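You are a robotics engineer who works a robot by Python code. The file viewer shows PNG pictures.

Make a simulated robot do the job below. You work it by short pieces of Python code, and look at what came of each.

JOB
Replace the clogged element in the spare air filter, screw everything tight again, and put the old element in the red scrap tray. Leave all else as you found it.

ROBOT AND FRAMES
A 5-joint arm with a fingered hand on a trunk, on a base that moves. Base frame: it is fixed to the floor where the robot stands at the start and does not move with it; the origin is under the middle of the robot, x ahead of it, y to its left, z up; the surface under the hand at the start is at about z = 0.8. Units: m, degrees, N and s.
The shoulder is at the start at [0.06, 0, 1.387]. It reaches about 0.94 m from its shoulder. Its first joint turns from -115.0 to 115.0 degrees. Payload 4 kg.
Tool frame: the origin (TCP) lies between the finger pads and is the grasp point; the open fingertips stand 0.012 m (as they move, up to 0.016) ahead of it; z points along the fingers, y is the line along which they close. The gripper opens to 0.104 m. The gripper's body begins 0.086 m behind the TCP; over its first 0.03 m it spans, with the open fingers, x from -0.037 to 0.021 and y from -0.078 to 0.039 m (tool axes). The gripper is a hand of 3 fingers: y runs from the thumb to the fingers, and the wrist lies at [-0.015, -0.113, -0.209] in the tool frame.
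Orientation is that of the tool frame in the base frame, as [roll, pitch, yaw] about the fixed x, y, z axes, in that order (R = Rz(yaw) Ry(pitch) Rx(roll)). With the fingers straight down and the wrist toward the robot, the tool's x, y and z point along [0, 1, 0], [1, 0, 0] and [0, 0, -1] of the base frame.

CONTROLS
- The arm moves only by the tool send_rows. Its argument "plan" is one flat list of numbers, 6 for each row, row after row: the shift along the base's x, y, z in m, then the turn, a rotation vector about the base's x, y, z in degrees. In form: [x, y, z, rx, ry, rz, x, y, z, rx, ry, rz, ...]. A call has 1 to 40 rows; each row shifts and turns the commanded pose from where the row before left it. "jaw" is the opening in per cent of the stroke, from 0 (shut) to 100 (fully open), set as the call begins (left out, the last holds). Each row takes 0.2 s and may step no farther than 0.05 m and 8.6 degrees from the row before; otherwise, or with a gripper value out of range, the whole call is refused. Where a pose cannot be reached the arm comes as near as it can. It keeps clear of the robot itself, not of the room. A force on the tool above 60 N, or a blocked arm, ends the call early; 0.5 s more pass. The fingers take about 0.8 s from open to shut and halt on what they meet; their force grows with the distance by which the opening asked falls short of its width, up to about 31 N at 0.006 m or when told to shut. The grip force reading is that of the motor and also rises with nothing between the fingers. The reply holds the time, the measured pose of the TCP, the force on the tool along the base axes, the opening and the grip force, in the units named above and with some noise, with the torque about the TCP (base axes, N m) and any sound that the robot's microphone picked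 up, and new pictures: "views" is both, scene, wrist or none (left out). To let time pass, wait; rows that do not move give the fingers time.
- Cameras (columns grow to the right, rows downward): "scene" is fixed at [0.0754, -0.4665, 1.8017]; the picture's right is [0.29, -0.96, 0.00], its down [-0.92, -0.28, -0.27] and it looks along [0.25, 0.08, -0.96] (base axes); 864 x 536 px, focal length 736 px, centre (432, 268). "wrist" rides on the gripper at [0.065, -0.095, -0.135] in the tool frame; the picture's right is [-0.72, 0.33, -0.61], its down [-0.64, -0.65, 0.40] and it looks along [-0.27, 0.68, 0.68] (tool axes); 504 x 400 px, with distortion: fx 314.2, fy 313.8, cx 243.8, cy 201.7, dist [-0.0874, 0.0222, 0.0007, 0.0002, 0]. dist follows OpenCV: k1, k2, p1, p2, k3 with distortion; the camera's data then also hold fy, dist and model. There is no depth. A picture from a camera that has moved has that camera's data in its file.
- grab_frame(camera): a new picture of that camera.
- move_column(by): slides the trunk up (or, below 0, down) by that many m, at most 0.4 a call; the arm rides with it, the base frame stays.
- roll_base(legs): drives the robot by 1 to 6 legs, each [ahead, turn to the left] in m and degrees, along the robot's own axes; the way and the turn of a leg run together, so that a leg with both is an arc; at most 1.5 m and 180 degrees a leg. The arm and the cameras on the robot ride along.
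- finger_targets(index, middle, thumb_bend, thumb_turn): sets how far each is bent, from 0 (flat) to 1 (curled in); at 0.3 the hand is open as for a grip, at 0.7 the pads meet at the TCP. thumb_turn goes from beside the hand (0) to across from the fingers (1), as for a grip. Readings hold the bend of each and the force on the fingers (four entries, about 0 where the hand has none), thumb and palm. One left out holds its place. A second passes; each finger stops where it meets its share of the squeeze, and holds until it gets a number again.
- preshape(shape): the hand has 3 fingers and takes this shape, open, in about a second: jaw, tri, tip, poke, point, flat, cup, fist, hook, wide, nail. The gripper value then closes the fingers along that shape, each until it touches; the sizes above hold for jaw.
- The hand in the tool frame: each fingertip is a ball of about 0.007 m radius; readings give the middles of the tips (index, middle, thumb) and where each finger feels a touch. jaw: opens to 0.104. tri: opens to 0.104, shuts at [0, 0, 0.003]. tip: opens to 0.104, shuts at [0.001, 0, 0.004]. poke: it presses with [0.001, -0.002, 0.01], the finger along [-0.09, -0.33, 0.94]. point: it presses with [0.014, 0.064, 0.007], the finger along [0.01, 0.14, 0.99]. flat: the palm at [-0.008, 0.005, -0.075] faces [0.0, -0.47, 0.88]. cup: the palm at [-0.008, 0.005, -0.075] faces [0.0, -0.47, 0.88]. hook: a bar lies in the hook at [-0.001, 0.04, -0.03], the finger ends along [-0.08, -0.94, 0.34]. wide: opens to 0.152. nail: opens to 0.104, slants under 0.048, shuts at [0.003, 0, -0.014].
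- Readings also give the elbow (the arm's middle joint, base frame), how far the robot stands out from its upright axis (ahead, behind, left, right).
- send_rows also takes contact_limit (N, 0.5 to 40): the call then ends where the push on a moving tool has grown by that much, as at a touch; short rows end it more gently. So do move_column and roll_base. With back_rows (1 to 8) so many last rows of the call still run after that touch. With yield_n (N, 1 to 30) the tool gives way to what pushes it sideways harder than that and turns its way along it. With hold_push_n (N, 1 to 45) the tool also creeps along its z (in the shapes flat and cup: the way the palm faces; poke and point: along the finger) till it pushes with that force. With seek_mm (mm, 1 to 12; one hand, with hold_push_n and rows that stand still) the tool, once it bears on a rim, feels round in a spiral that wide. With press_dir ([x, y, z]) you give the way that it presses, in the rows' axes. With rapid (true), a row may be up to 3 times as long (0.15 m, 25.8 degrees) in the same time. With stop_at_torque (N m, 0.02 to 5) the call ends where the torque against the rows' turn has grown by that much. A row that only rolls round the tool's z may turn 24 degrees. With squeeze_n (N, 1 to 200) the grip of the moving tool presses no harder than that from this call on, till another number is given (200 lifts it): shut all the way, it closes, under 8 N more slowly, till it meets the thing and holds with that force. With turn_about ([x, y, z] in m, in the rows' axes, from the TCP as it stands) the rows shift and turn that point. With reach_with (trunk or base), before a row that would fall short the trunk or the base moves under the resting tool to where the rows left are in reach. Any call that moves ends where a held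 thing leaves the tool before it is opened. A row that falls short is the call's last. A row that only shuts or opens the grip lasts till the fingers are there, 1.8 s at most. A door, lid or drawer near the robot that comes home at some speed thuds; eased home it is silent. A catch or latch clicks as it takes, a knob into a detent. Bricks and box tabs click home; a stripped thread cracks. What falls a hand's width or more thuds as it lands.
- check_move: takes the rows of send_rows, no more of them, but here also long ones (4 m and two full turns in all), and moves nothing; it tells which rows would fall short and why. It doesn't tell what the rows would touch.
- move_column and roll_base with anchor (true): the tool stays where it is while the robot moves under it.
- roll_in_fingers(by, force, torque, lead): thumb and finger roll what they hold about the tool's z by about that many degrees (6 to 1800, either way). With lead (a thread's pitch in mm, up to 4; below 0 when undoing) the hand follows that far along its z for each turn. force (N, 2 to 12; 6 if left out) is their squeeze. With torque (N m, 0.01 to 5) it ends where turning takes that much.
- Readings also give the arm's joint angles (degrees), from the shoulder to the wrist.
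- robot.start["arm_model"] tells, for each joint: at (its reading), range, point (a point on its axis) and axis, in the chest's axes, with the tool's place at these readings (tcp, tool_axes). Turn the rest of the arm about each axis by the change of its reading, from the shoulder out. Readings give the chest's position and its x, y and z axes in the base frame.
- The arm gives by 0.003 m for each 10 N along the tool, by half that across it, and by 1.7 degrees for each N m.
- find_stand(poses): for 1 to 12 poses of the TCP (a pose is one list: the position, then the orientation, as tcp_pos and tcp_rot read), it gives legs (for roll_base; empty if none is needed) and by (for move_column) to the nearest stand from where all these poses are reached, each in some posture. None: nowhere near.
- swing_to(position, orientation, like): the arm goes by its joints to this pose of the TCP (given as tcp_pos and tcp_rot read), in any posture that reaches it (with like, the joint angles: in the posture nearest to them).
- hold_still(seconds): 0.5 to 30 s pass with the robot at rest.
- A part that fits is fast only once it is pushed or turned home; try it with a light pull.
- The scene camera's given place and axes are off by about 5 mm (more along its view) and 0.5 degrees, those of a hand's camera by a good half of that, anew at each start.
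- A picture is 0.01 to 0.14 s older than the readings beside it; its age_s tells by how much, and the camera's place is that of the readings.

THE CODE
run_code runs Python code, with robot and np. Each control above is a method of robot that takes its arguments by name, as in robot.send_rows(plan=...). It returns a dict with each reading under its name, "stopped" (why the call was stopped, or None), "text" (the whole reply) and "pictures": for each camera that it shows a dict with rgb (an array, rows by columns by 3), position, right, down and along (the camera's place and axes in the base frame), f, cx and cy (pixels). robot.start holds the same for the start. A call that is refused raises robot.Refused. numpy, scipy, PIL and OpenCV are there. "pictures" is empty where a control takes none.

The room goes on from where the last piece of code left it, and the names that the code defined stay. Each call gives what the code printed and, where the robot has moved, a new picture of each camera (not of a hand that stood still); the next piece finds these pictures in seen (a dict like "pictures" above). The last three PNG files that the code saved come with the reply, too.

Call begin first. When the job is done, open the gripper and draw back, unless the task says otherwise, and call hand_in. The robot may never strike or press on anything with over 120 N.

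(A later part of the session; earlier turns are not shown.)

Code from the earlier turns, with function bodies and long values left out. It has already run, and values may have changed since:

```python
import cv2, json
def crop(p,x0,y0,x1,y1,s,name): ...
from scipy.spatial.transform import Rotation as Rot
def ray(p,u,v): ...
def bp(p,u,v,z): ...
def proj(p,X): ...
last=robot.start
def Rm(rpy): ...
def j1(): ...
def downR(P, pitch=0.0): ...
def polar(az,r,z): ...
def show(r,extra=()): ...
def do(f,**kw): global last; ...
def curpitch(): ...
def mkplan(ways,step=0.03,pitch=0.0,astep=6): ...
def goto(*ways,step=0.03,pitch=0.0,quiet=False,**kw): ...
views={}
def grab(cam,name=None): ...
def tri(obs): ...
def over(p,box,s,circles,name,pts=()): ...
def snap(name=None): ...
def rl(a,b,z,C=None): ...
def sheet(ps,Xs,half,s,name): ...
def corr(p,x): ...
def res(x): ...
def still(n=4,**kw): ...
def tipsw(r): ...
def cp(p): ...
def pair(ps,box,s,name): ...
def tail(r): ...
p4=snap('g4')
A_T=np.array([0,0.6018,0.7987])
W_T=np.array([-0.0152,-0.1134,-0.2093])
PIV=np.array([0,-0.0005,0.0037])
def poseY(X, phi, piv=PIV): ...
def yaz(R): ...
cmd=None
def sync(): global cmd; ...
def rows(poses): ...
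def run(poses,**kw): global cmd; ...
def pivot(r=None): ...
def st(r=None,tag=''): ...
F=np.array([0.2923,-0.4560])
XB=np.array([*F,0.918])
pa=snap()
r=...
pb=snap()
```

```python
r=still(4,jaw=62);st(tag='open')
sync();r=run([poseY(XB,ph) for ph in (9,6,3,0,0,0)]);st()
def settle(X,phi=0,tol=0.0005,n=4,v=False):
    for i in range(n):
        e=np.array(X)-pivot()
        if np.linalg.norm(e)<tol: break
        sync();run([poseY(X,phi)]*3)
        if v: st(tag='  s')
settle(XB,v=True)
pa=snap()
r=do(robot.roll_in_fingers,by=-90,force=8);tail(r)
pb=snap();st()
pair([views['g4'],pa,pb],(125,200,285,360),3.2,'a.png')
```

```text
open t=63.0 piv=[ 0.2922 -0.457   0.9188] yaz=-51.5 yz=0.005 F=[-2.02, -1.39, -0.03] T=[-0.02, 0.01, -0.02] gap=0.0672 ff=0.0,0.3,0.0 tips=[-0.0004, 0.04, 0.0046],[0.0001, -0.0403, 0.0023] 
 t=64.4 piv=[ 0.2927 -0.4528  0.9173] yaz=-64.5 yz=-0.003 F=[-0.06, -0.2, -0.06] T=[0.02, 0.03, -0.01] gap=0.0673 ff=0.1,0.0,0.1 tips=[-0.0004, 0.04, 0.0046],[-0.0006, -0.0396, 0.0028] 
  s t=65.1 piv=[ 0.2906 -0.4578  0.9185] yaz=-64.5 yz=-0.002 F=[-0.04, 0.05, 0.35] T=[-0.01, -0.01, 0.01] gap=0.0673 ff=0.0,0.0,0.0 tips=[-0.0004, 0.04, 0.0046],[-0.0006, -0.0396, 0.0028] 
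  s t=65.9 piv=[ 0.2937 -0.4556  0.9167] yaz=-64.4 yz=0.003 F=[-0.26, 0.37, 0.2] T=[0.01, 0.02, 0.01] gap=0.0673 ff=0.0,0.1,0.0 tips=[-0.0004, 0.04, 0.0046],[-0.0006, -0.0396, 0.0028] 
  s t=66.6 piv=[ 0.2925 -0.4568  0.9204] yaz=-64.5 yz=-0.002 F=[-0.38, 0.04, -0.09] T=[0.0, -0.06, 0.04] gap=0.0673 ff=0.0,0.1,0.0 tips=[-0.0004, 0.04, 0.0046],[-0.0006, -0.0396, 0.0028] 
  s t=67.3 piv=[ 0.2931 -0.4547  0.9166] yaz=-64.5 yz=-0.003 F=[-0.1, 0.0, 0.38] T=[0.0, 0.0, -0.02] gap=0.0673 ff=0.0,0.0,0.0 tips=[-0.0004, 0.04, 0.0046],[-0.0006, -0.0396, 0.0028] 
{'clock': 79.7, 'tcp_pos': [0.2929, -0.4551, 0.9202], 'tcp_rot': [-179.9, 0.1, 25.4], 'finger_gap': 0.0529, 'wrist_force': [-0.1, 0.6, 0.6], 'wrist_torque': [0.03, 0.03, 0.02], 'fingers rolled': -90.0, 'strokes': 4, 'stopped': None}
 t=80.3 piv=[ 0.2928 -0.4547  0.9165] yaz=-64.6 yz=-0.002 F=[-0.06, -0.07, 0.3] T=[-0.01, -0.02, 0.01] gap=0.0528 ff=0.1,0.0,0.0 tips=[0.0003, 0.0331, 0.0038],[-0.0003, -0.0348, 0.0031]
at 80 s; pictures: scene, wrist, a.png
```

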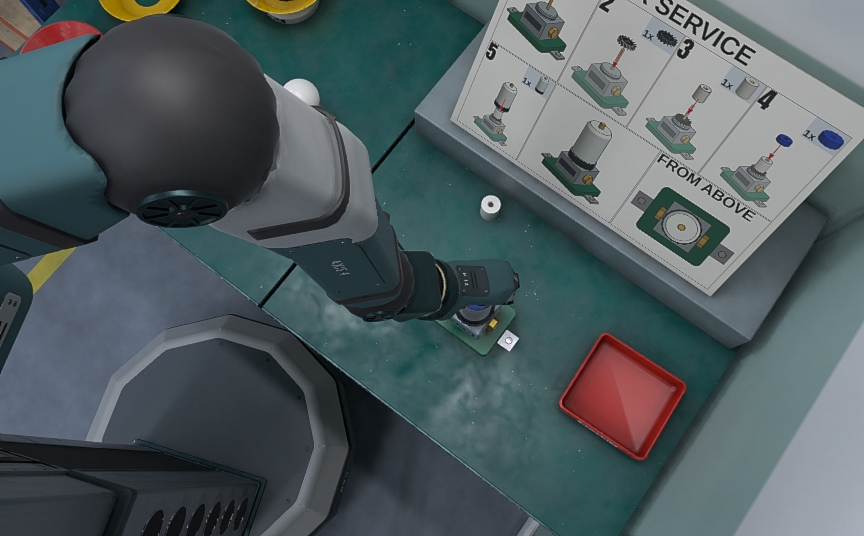

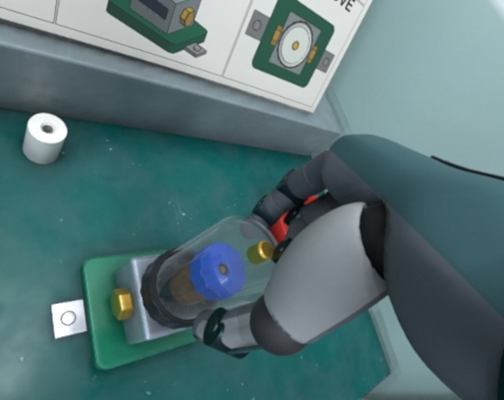

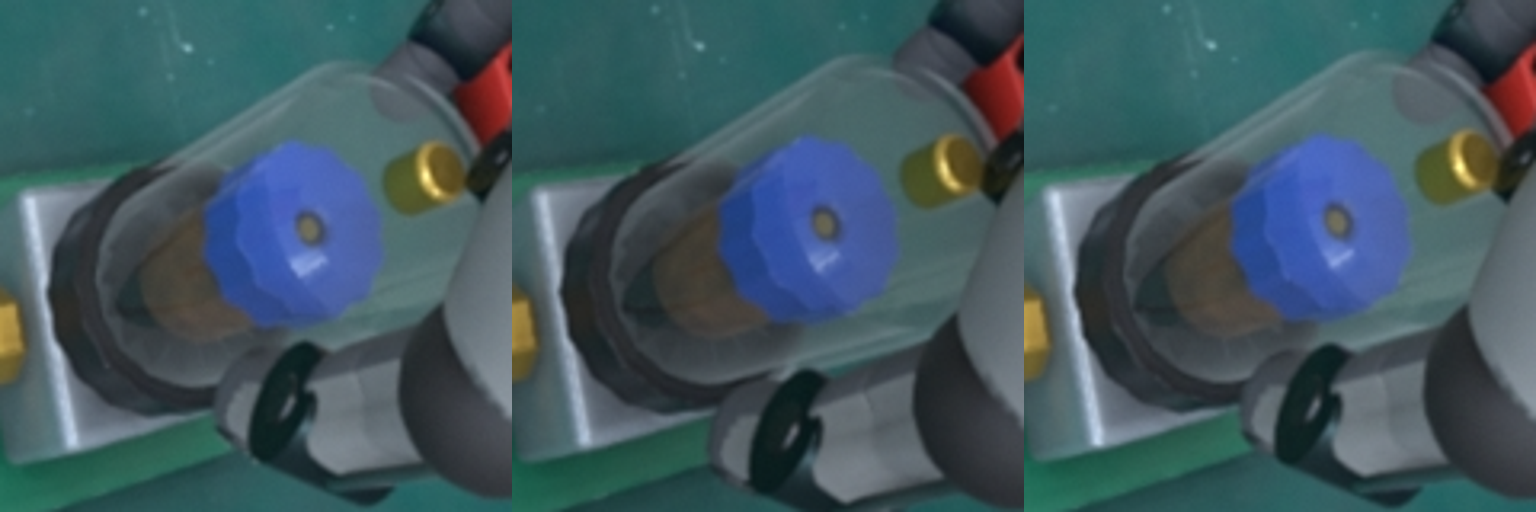

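```python
def gray(p): return cv2.cvtColor(np.asarray(p['rgb']).astype(np.uint8),cv2.COLOR_RGB2LAB).astype(np.float32)
def track(p0,uv,p1,h=9,srch=22,up=4,guess=None):
    g0,g1=gray(p0),gray(p1);guess=uv if guess is None else guess
    T=cv2.getRectSubPix(g0,(2*h+1,2*h+1),(float(uv[0]-.5),float(uv[1]-.5)))
    I=cv2.getRectSubPix(g1,(2*(h+srch)+1,2*(h+srch)+1),(float(guess[0]-.5),float(guess[1]-.5)))
    T=cv2.resize(T,None,fx=up,fy=up,interpolation=cv2.INTER_CUBIC);I=cv2.resize(I,None,fx=up,fy=up,interpolation=cv2.INTER_CUBIC)
    m=cv2.matchTemplate(I,T,cv2.TM_CCOEFF_NORMED);_,mx,_,l=cv2.minMaxLoc(m)
    return np.array(guess)+np.array(l)/up-srch,mx
def onaxis(p,uv,C):
    o,d=ray(p,*uv);t=((np.array(C)-o[:2])@d[:2])/(d[:2]@d[:2]);X=o+t*d
    return X[2],np.cross(np.r_[d[:2]/np.linalg.norm(d[:2]),0],np.r_[X[:2]-C,0])[2]
kn0=np.array([125+443/3.2,200+165/3.2]);sd0=np.array([125+313/3.2,200+223/3.2]);pref=pa
def knob(p):
    k,m=track(pref,kn0,p,h=7);s,m2=track(pref,sd0,p,h=6,srch=8)
    zk,lk=onaxis(cp(p),k,F);zs,ls=onaxis(cp(p),s,F)
    return f"knob {k.round(1)} m={m:.2f} stud {s.round(1)} zk={zk:.4f} zs={zs:.4f} dz={1000*(zk-zs):.1f} lat={1000*(lk-ls):.1f}"
print(knob(views['g4']));print(knob(pa));print(knob(pb))
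tot=-90;ps=[]
for i in range(3):
    r=do(robot.roll_in_fingers,by=-180,force=6);tail(r);tot+=r['fingers rolled']
    p=snap();ps.append(p);print(tot,knob(p))
    if r['stopped']: break
pair(ps,(125,200,285,360),3.2,'a.png')
```

```text
knob [261.4 253.6] m=0.99 stud [221.8 271.2] zk=0.9423 zs=0.9064 dz=35.9 lat=0.3
knob [263.4 251.6] m=1.00 stud [222.8 269.7] zk=0.9431 zs=0.9073 dz=35.8 lat=0.1
knob [264.4 250.3] m=0.99 stud [223.1 268.9] zk=0.9439 zs=0.9075 dz=36.3 lat=0.1
{'clock': 96.9, 'tcp_pos': [0.2929, -0.4551, 0.9202], 'tcp_rot': [-179.9, 0.1, 25.4], 'finger_gap': 0.052, 'wrist_force': [0.5, 0.3, 0.4], 'wrist_torque': [-0.02, -0.01, 0.01], 'fingers rolled': -178.0, 'strokes': 7, 'stopped': None}
-268.0 knob [266.4 249.6] m=0.99 stud [223.1 268.9] zk=0.9453 zs=0.9075 dz=37.8 lat=0.1
{'clock': 114.2, 'tcp_pos': [0.293, -0.4553, 0.9204], 'tcp_rot': [-179.9, 0.0, 25.4], 'finger_gap': 0.051, 'wrist_force': [0.1, 0.1, 0.2], 'wrist_torque': [-0.01, -0.01, 0.02], 'fingers rolled': -179.0, 'strokes': 7, 'stopped': None}
-447.0 knob [267.9 249.1] m=0.99 stud [222.8 269.4] zk=0.9466 zs=0.9073 dz=39.3 lat=0.2
{'clock': 131.5, 'tcp_pos': [0.2931, -0.4552, 0.9204], 'tcp_rot': [-179.9, 0.0, 25.4], 'finger_gap': 0.0516, 'wrist_force': [-0.8, -0.3, -0.3], 'wrist_torque': [0.01, -0.02, -0.02], 'fingers rolled': -179.0, 'strokes': 7, 'stopped': None}
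-626.0 knob [269.9 248.3] m=0.97 stud [222.8 269.4] zk=0.9480 zs=0.9073 dz=40.7 lat=0.1
at 132 s; pictures: scene, wrist, a.png
```

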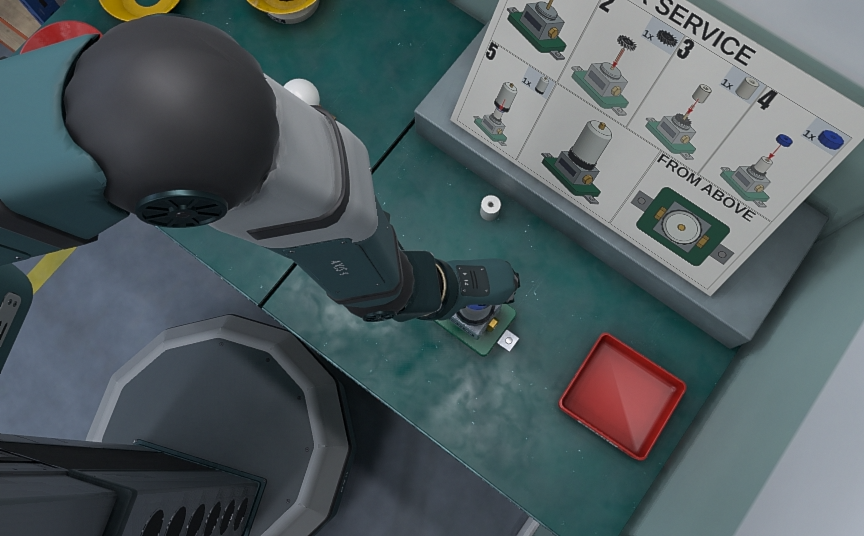

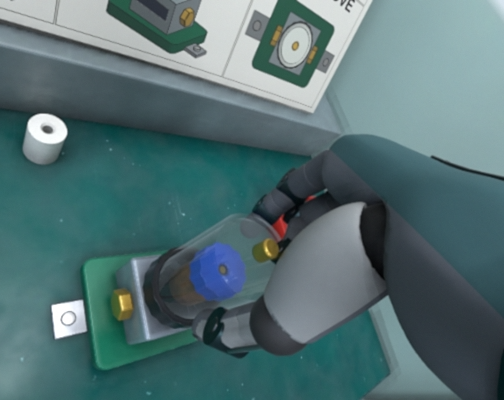

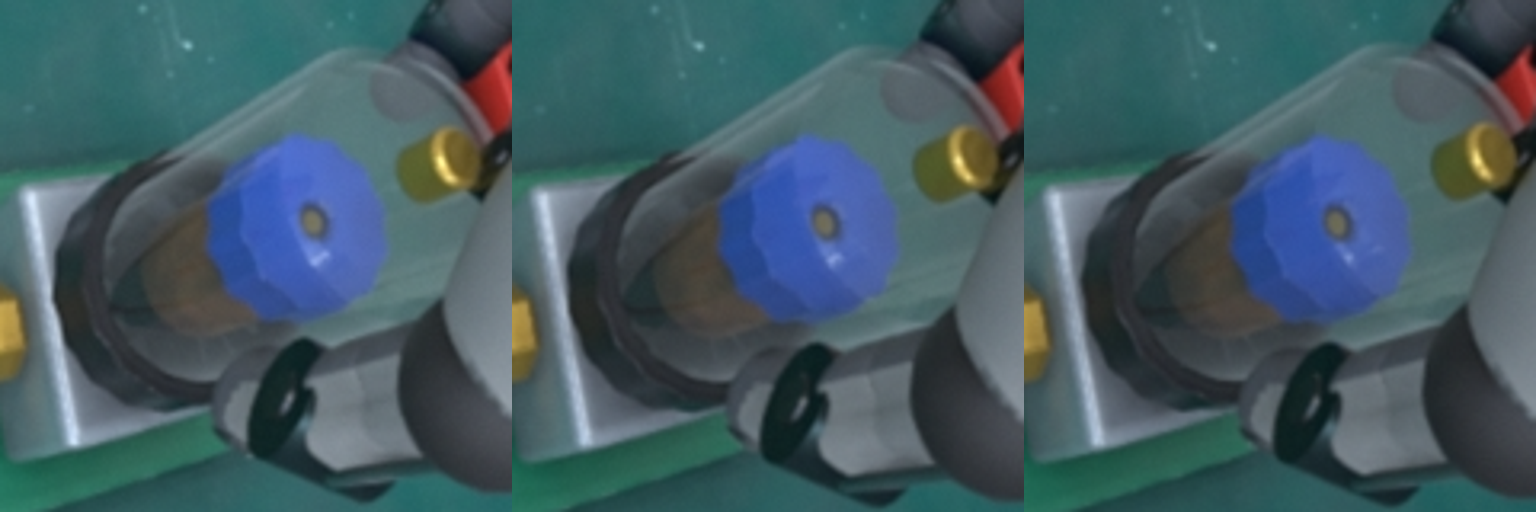

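```python
def nudge(d,n=3,**kw):
    # shift the commanded pose, keeping it on what five joints can do
    P=np.array(last['tcp_pos']);d=np.array(d,float)
    dr=(downR(P+d)*downR(P).inv()).as_rotvec(degrees=True)
    k=max(1,int(np.ceil(np.linalg.norm(d)/kw.pop('step',0.01))))
    plan=(list(d/k)+list(dr/k))*k+[0.0]*(6*(n-1))
    r=do(robot.send_rows,plan=[float(x) for x in plan],**kw);sync();return r
nudge([0,-0.0005,0.006]);st()
ps=[]
for i in range(3):
    r=do(robot.roll_in_fingers,by=-120,force=6);tail(r);tot+=r['fingers rolled']
    p=snap();ps.append(p);print(tot,knob(p))
    if r['stopped']: break
pair(ps,(125,200,285,360),3.2,'a.png')
```

```text
t=132.9 piv=[ 0.292  -0.4549  0.9226] yaz=-64.6 yz=-0.002 F=[-0.11, -0.36, -0.09] T=[0.02, 0.0, -0.02] gap=0.0529 ff=0.0,0.1,0.1 tips=[0.0, 0.0331, 0.004],[0.0003, -0.034, 0.0035] 
{'clock': 146.0, 'tcp_pos': [0.2919, -0.4555, 0.9264], 'tcp_rot': [-179.9, 0.1, 25.4], 'finger_gap': 0.0528, 'wrist_force': [0.6, -0.8, 0.4], 'wrist_torque': [0.0, -0.01, -0.03], 'fingers rolled': -119.0, 'strokes': 5, 'stopped': None}
-745.0 knob [261.7 251.1] m=0.99 stud [216.1 271.7] zk=0.9484 zs=0.9071 dz=41.4 lat=0.2
{'clock': 157.5, 'tcp_pos': [0.2918, -0.4555, 0.9264], 'tcp_rot': [-179.9, 0.1, 25.4], 'finger_gap': 0.0527, 'wrist_force': [-0.9, 0.4, -0.1], 'wrist_torque': [0.01, 0.02, -0.02], 'fingers rolled': -117.0, 'strokes': 4, 'stopped': None}
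-862.0 knob [261.9 251.8] m=0.99 stud [216.1 271.7] zk=0.9484 zs=0.9071 dz=41.3 lat=-0.2
{'clock': 168.9, 'tcp_pos': [0.2918, -0.4555, 0.9264], 'tcp_rot': [-179.9, 0.1, 25.4], 'finger_gap': 0.0531, 'wrist_force': [-0.3, -0.2, -0.6], 'wrist_torque': [0.0, 0.02, 0.03], 'fingers rolled': -118.0, 'strokes': 4, 'stopped': None}
-980.0 knob [262.7 251.6] m=1.00 stud [215.8 271.7] zk=0.9490 zs=0.9069 dz=42.1 lat=-0.3
at 169 s; pictures: scene, wrist, a.png
```

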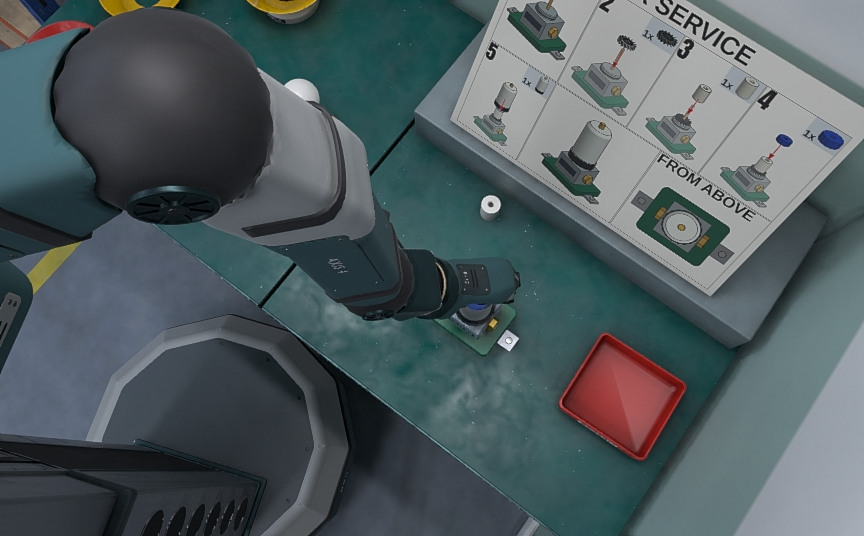

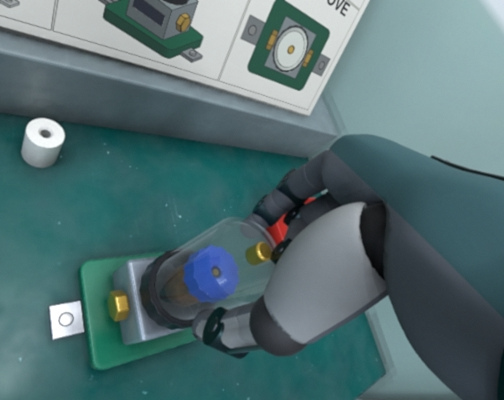

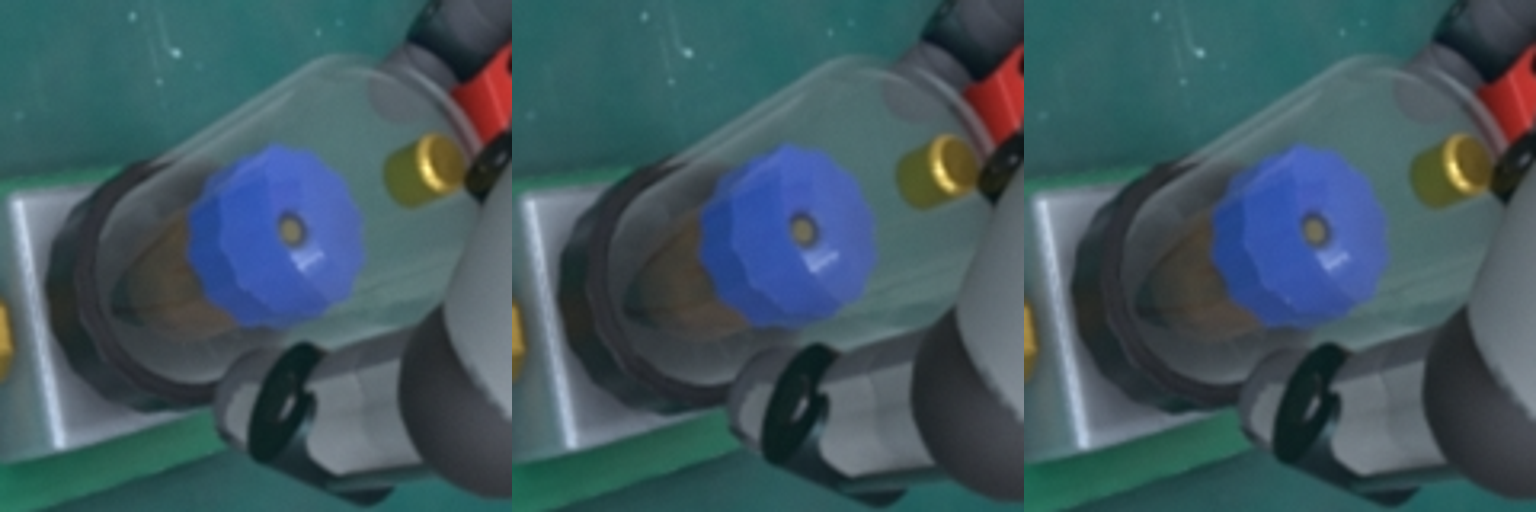

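```python
r=still(6,jaw=0,squeeze_n=12);st(tag='grip');pg=snap('bowl_grip');print(knob(pg));bowl_grip_piv=pivot()
r=nudge([0,0,0.008],step=0.002,contact_limit=5);st()
p=snap();print(knob(p))
pair([pg,p],(110,200,290,360),4,'a.png')
```

```text
grip t=171.3 piv=[ 0.2917 -0.4552  0.9227] yaz=-64.6 yz=-0.002 F=[0.28, -0.13, 0.13] T=[-0.01, -0.05, -0.01] gap=0.0414 ff=11.5,0.0,10.8 tips=[-0.001, 0.0275, 0.0038],[0.0003, -0.0299, 0.0033] 
knob [261.4 253.8] m=0.98 stud [215.8 271.7] zk=0.9477 zs=0.9071 dz=40.6 lat=-1.1
 t=173.3 piv=[ 0.2926 -0.4566  0.9317] yaz=-64.6 yz=-0.002 F=[-0.45, -0.38, -0.3] T=[0.01, -0.02, -0.04] gap=0.0413 ff=11.4,0.0,11.1 tips=[-0.001, 0.0275, 0.0038],[0.0003, -0.0299, 0.0033] 
knob [261.2 253.6] m=0.99 stud [230.8 263.7] zk=0.9557 zs=0.9308 dz=24.9 lat=-1.6
at 174 s; pictures: scene, wrist, a.png
```

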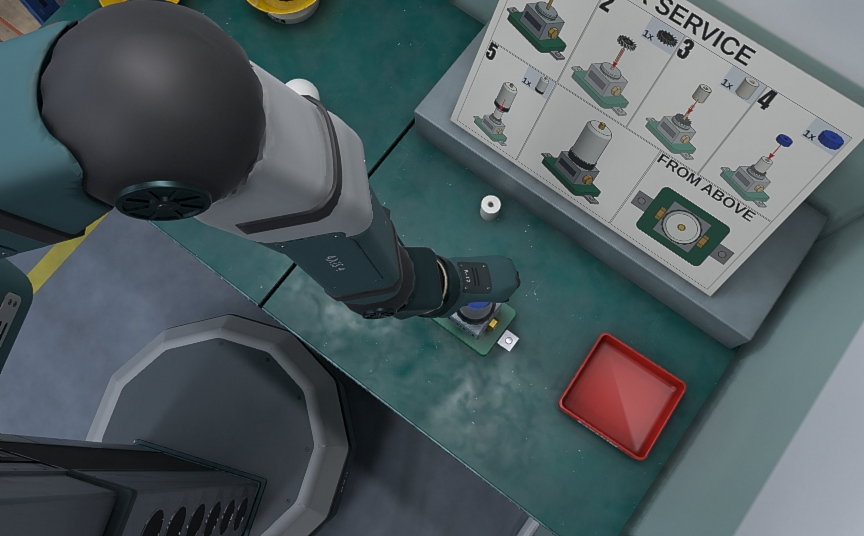

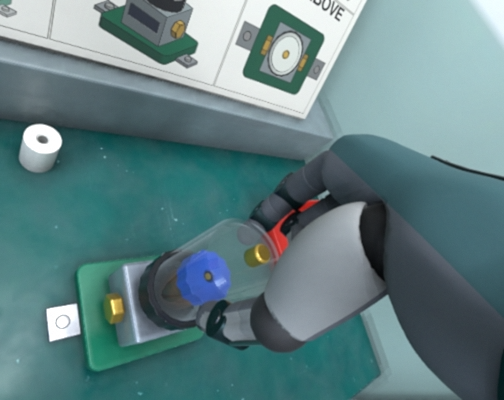

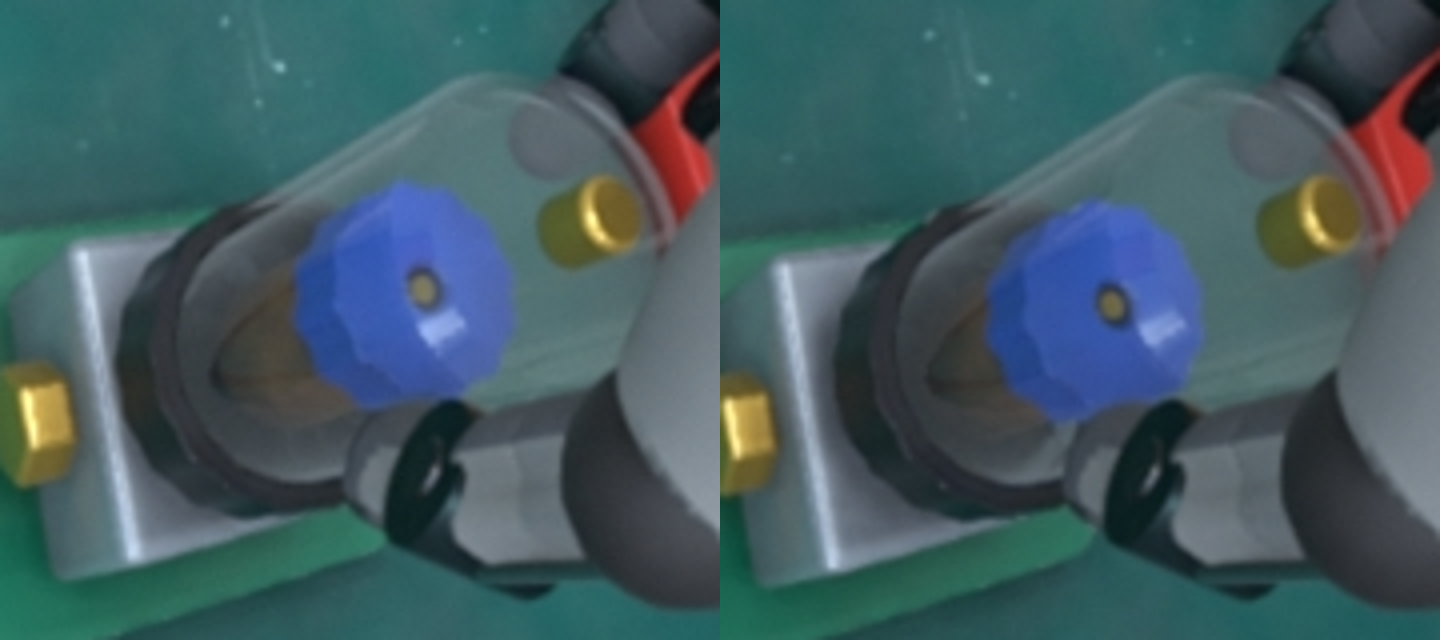

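```python
r=nudge([0,0,0.07],step=0.005,contact_limit=5);st()
views['bowl_up']=snap()
assert not r['stopped']
PB=polar(-52,0.37,0)[:2];print(PB)
z=last['tcp_pos'][2]
r=goto([*PB,z],step=0.015);r=goto([*PB,0.895],step=0.015);st()
```

```text
t=177.5 piv=[ 0.2932 -0.4566  1.0012] yaz=-64.6 yz=-0.002 F=[0.0, 0.31, -0.13] T=[0.02, 0.0, -0.01] gap=0.0413 ff=11.3,0.0,11.2 tips=[-0.001, 0.0275, 0.0038],[0.0011, -0.0303, 0.0029] 
[ 0.28689475 -0.29296398]
clock=180.8 | stopped=None | tcp_pos=[0.2876, -0.2925, 1.0044] | tcp_rot=[179.8, 0.1, 35.5] | wrist_force=[-1.0, 0.2, -0.8] | wrist_torque=[-0.01, 0.01, -0.04] | finger_gap=0.0414 | grip_force=11.7
clock=183.5 | stopped=None | tcp_pos=[0.2855, -0.2924, 0.8942] | tcp_rot=[179.8, 0.2, 35.4] | wrist_force=[-0.3, 0.8, -0.6] | wrist_torque=[0.0, -0.01, 0.02] | finger_gap=0.0417 | grip_force=12.3
 t=183.5 piv=[ 0.2852 -0.292   0.8905] yaz=-54.6 yz=0.003 F=[-0.3, 0.8, -0.6] T=[0.0, -0.01, 0.02] gap=0.0417 ff=12.4,0.0,12.1 tips=[0.0004, 0.0264, 0.0041],[-0.0001, -0.0298, 0.0033]
at 184 s; pictures: scene, wrist
```

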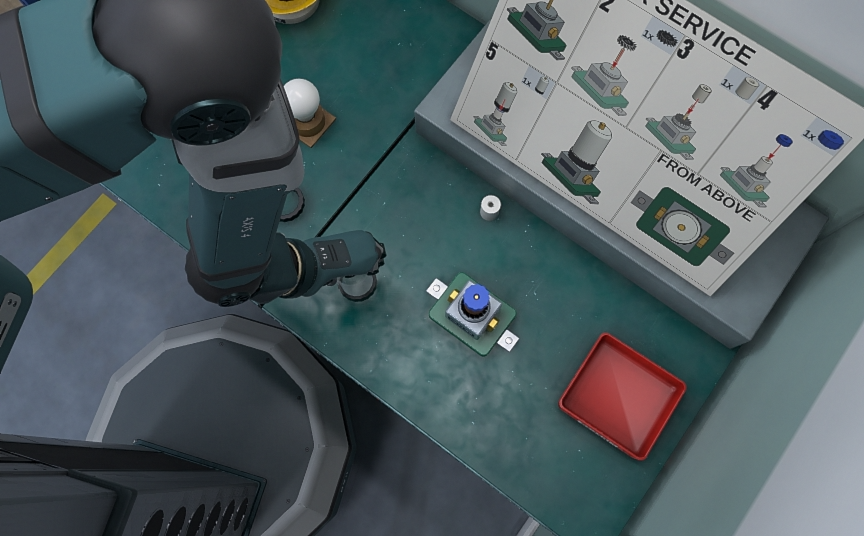

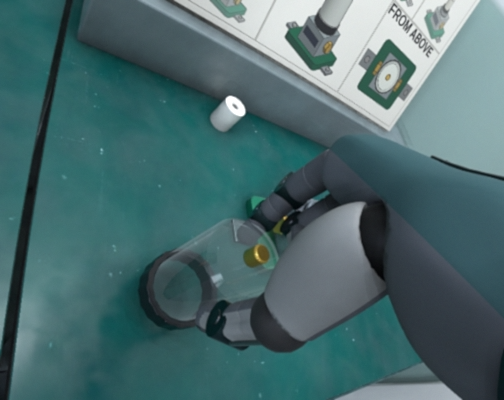

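```python
r=nudge([0,0,-0.035],step=0.002,contact_limit=2.5,n=1);st()
r=do(robot.hold_still,seconds=0.6);st();bowl_down_piv=pivot();views['bowl_down']=snap()
if r['mean force'][2]>0.5 or last['tcp_pos'][2]>0.865:
    r=still(5,jaw=70);st()
    r=nudge([0,0,0.075],step=0.01);st()
```

```text
t=187.0 piv=[ 0.2841 -0.2931  0.8677] yaz=-54.6 yz=0.002 F=[-0.6, 0.4, 0.9] T=[0.05, 0.03, 0.0] gap=0.0418 ff=12.4,0.0,12.1 tips=[0.0004, 0.0264, 0.0041],[0.0007, -0.0302, 0.0041] stopped in row 15: the force on the tool changed by as much as was asked; the commanded pose now lies on the row's line, as far along as the tool got
 t=187.6 piv=[ 0.2841 -0.2932  0.8677] yaz=-54.6 yz=0.002 F=[-0.11, -0.03, 1.45] T=[0.04, -0.02, -0.02] gap=0.0418 ff=12.3,0.0,12.1 tips=[0.0004, 0.0264, 0.0041],[0.0007, -0.0302, 0.0041] 
 t=189.9 piv=[ 0.2841 -0.2932  0.8674] yaz=-54.6 yz=0.003 F=[0.2, 0.0, 0.38] T=[-0.03, -0.02, 0.0] gap=0.076 ff=0.0,0.1,0.0 tips=[0.0001, 0.0434, 0.0044],[0.0001, -0.0442, 0.003] 
 t=192.0 piv=[ 0.2851 -0.295   0.9419] yaz=-54.6 yz=0.002 F=[-0.19, 0.1, 0.35] T=[-0.01, -0.02, -0.01] gap=0.0759 ff=0.0,0.0,0.1 tips=[0.0001, 0.0434, 0.0044],[0.0001, -0.0442, 0.003]
at 192 s; pictures: scene, wrist
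```

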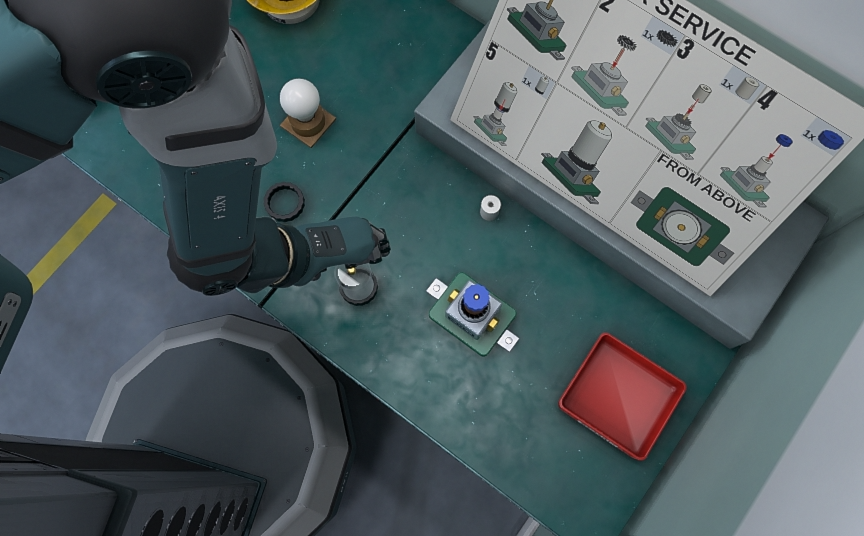

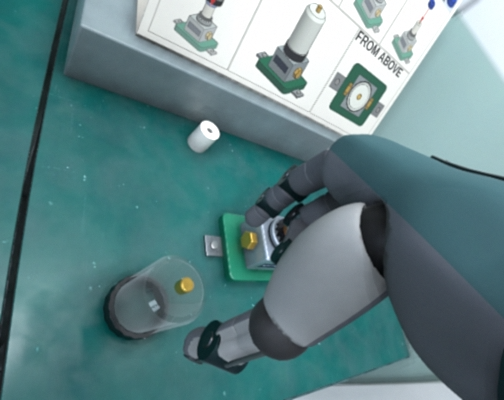

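```python
r=goto(rl(-0.05,-0.02,0.955),step=0.02)
r=goto(rl(-0.055,-0.025,0.90),step=0.015,contact_limit=4)
p=snap('open0')
C=[(*F,0.9075,0.017,'yellow'),(*F,0.8945,0.017,'yellow'),(*F,0.8645,0.014,'orange'),(*F,0.86,0.021,'cyan')]
u,v=proj(cp(p),[*F,0.88])[0];box=(int(u)-70,int(v)-70,int(u)+70,int(v)+70)
over(cp(p),box,7,C,'a.png');crop(p,*box,7,'b.png')
```

```text
clock=194.0 | stopped=None | tcp_pos=[0.2505, -0.4207, 0.954] | tcp_rot=[-179.8, 0.2, 22.7] | wrist_force=[0.1, -0.1, 0.3] | wrist_torque=[0.0, -0.01, 0.0] | finger_gap=0.0759 | grip_force=0.0
clock=196.5 | stopped=None | tcp_pos=[0.2462, -0.4173, 0.9005] | tcp_rot=[-179.7, 0.0, 22.2] | wrist_force=[-0.9, -1.0, 0.7] | wrist_torque=[0.01, 0.02, -0.01] | finger_gap=0.0759 | grip_force=0.1
at 197 s; pictures: scene, wrist, a.png, b.png
```

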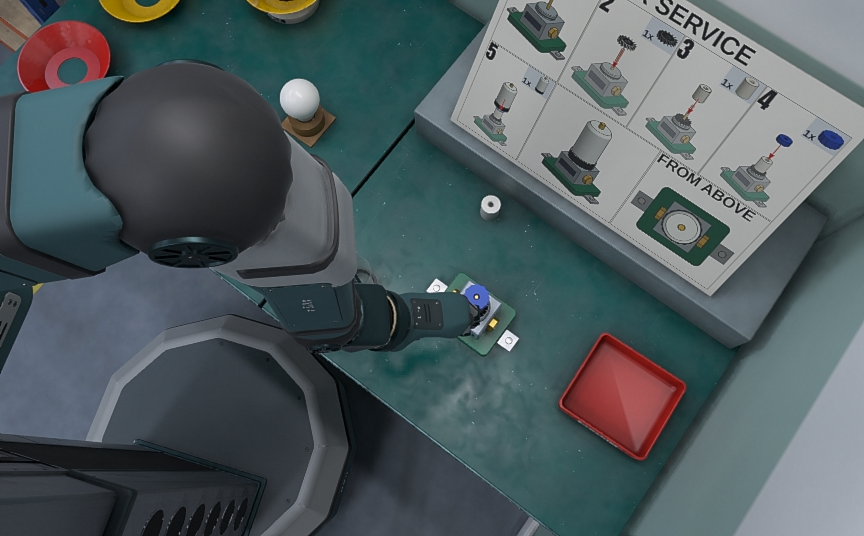

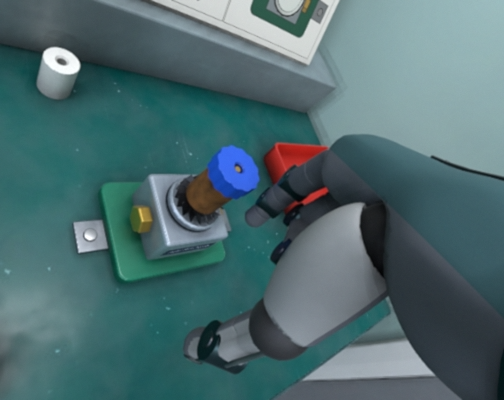

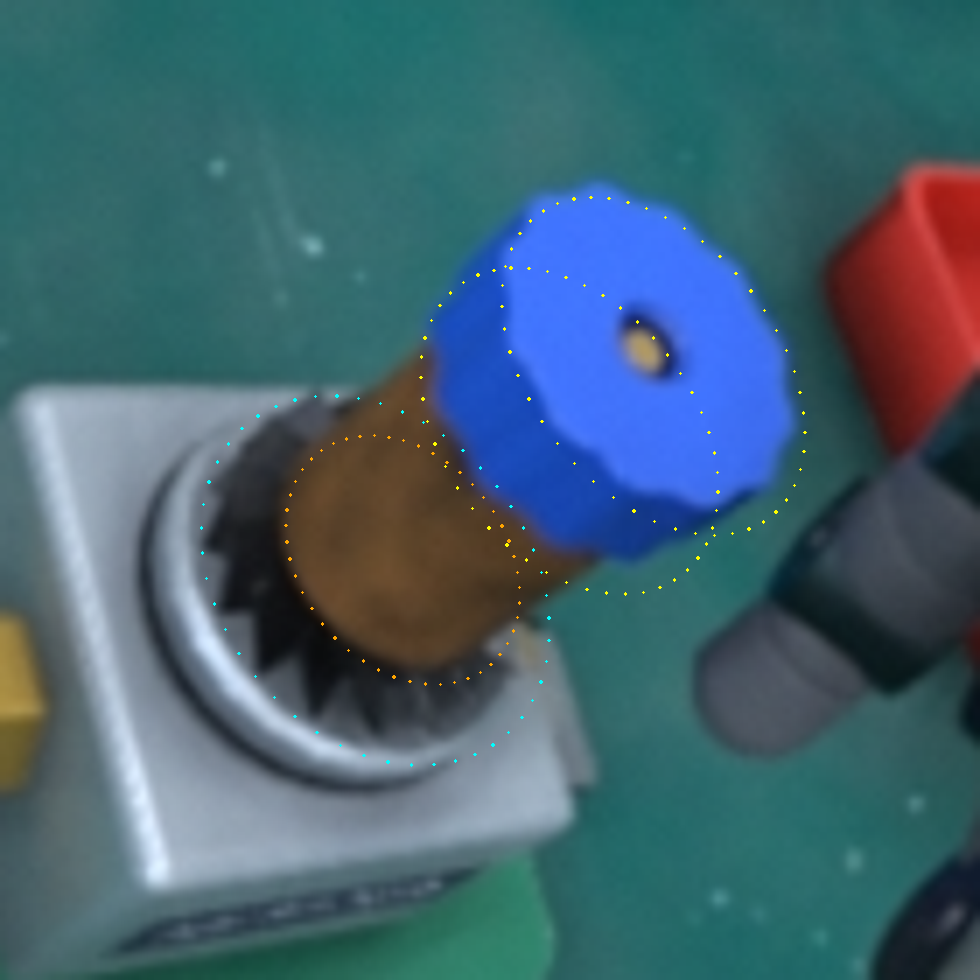

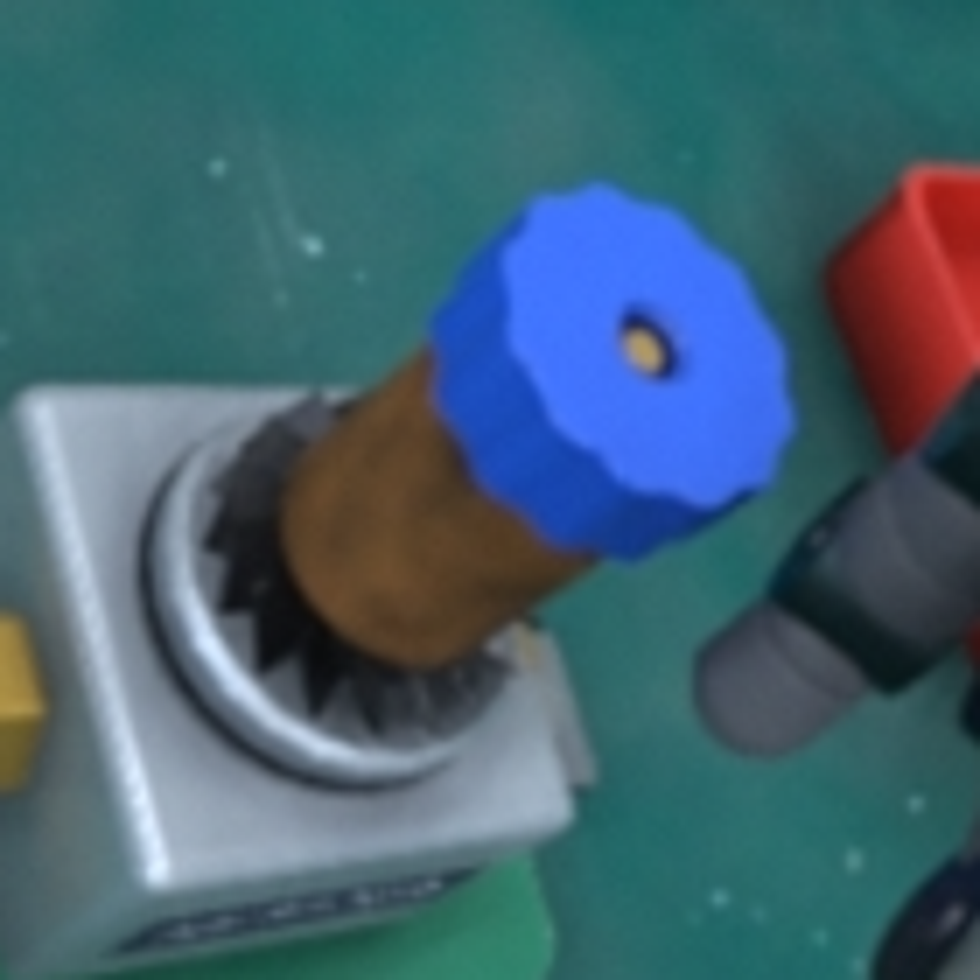

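```python
def tcp_for(X): return poseY(X,0)[0]
r=goto(rl(-0.055,-0.025,0.94),step=0.015)
r=goto(tcp_for([*F,0.935]),step=0.015,jaw=50)
r=goto(tcp_for([*F,0.902]),step=0.006,contact_limit=3);st()
p0=snap()
r=still(6,jaw=0,squeeze_n=4);st();print([l for l in r['text'].split('\n') if 'touch' in l])
p=snap('nut0')
C=[(*F,0.908,0.0165,'yellow'),(*F,0.896,0.0165,'yellow'),(*F,0.8655,0.014,'orange')]
over(cp(p),(140,190,300,350),6,C,'a.png',pts=tipsw(last))
```

```text
clock=198.2 | stopped=None | tcp_pos=[0.2453, -0.4184, 0.9411] | tcp_rot=[179.8, 0.0, 21.9] | wrist_force=[-0.2, -0.1, 0.0] | wrist_torque=[-0.04, 0.02, -0.03] | finger_gap=0.0759 | grip_force=0.0
clock=199.7 | stopped=None | tcp_pos=[0.2924, -0.4567, 0.936] | tcp_rot=[179.9, 0.2, 25.5] | wrist_force=[-0.1, 0.2, 0.2] | wrist_torque=[0.0, -0.02, 0.03] | finger_gap=0.0505 | grip_force=0.0
clock=201.4 | stopped=None | tcp_pos=[0.2913, -0.4575, 0.9071] | tcp_rot=[-180.0, 0.2, 25.1] | wrist_force=[-0.7, -0.7, -0.2] | wrist_torque=[0.01, 0.01, 0.03] | finger_gap=0.0505 | grip_force=0.0
 t=201.4 piv=[ 0.2911 -0.4571  0.9034] yaz=-64.9 yz=-0.000 F=[-0.7, -0.7, -0.2] T=[0.01, 0.01, 0.03] gap=0.0505 ff=0.0,0.0,0.1 tips=[-0.0001, 0.0319, 0.0038],[0.0008, -0.0345, 0.0035] 
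 t=204.3 piv=[ 0.2927 -0.456   0.904 ] yaz=-64.5 yz=0.002 F=[0.69, -0.95, -0.2] T=[-0.01, -0.03, 0.03] gap=0.0271 ff=5.2,0.1,2.7 tips=[-0.0018, 0.0194, 0.0038],[0.0007, -0.0228, 0.0032] 
['touch: [[-0.0001, 0.0165, 0.0041], -, [0.0003, -0.016, 0.0031]]']
at 205 s; pictures: scene, wrist, a.png
```

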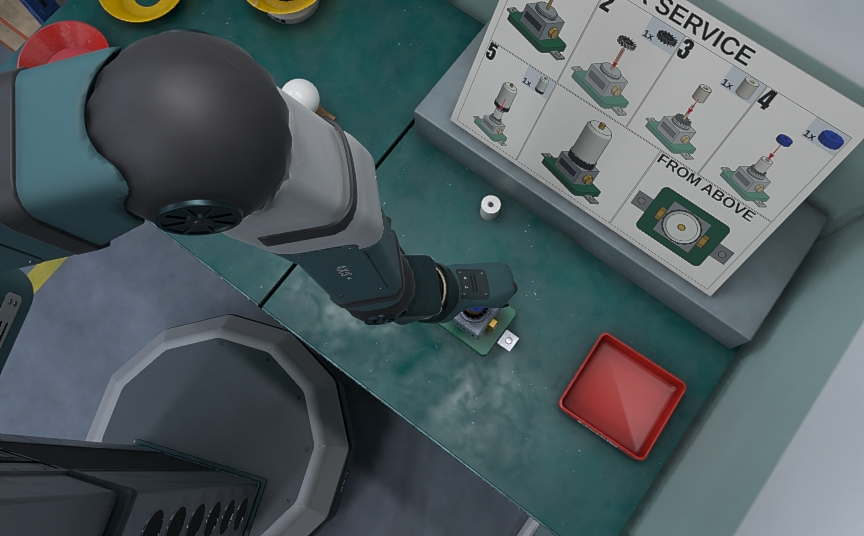

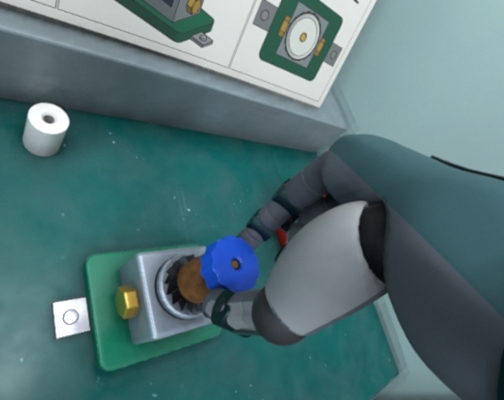

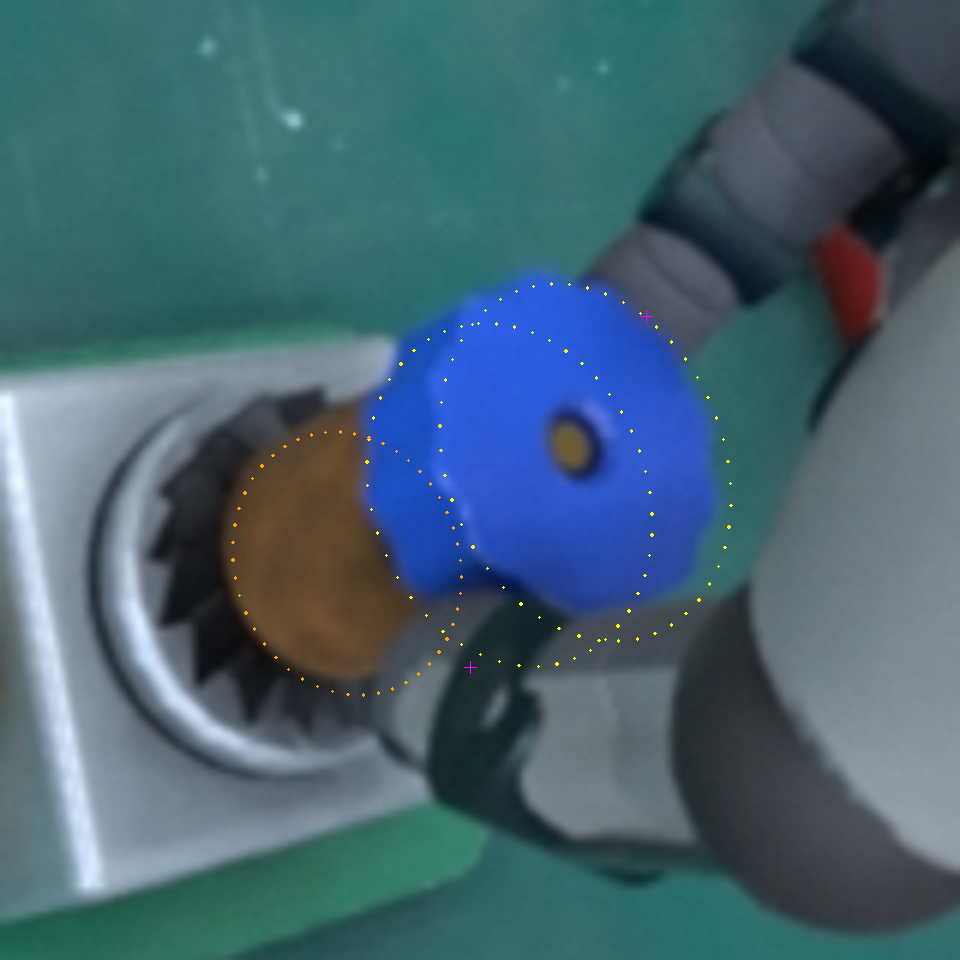

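```python
r=do(robot.roll_in_fingers,by=-45,force=10);tail(r)
p1=snap('nut1');st()
pair([views['nut0'],p1],(170,210,290,330),6,'a.png')
```

```text
{'clock': 209.9, 'tcp_pos': [0.2921, -0.4557, 0.9061], 'tcp_rot': [-179.9, 0.0, 25.3], 'finger_gap': 0.0393, 'wrist_force': [0.9, 0.9, 0.1], 'wrist_torque': [-0.02, 0.02, -0.02], 'fingers rolled': -40.0, 'strokes': 2, 'stopped': 'it turns too hard, or the strokes slip, at about 0.16 N m'}
 t=210.5 piv=[ 0.2918 -0.4554  0.9024] yaz=-64.7 yz=-0.002 F=[0.07, -0.26, 0.05] T=[-0.02, 0.0, 0.03] gap=0.0396 ff=0.0,0.1,0.0 tips=[-0.0009, 0.0268, 0.0047],[0.0001, -0.0272, 0.0026]
at 210 s; pictures: scene, wrist, a.png
```

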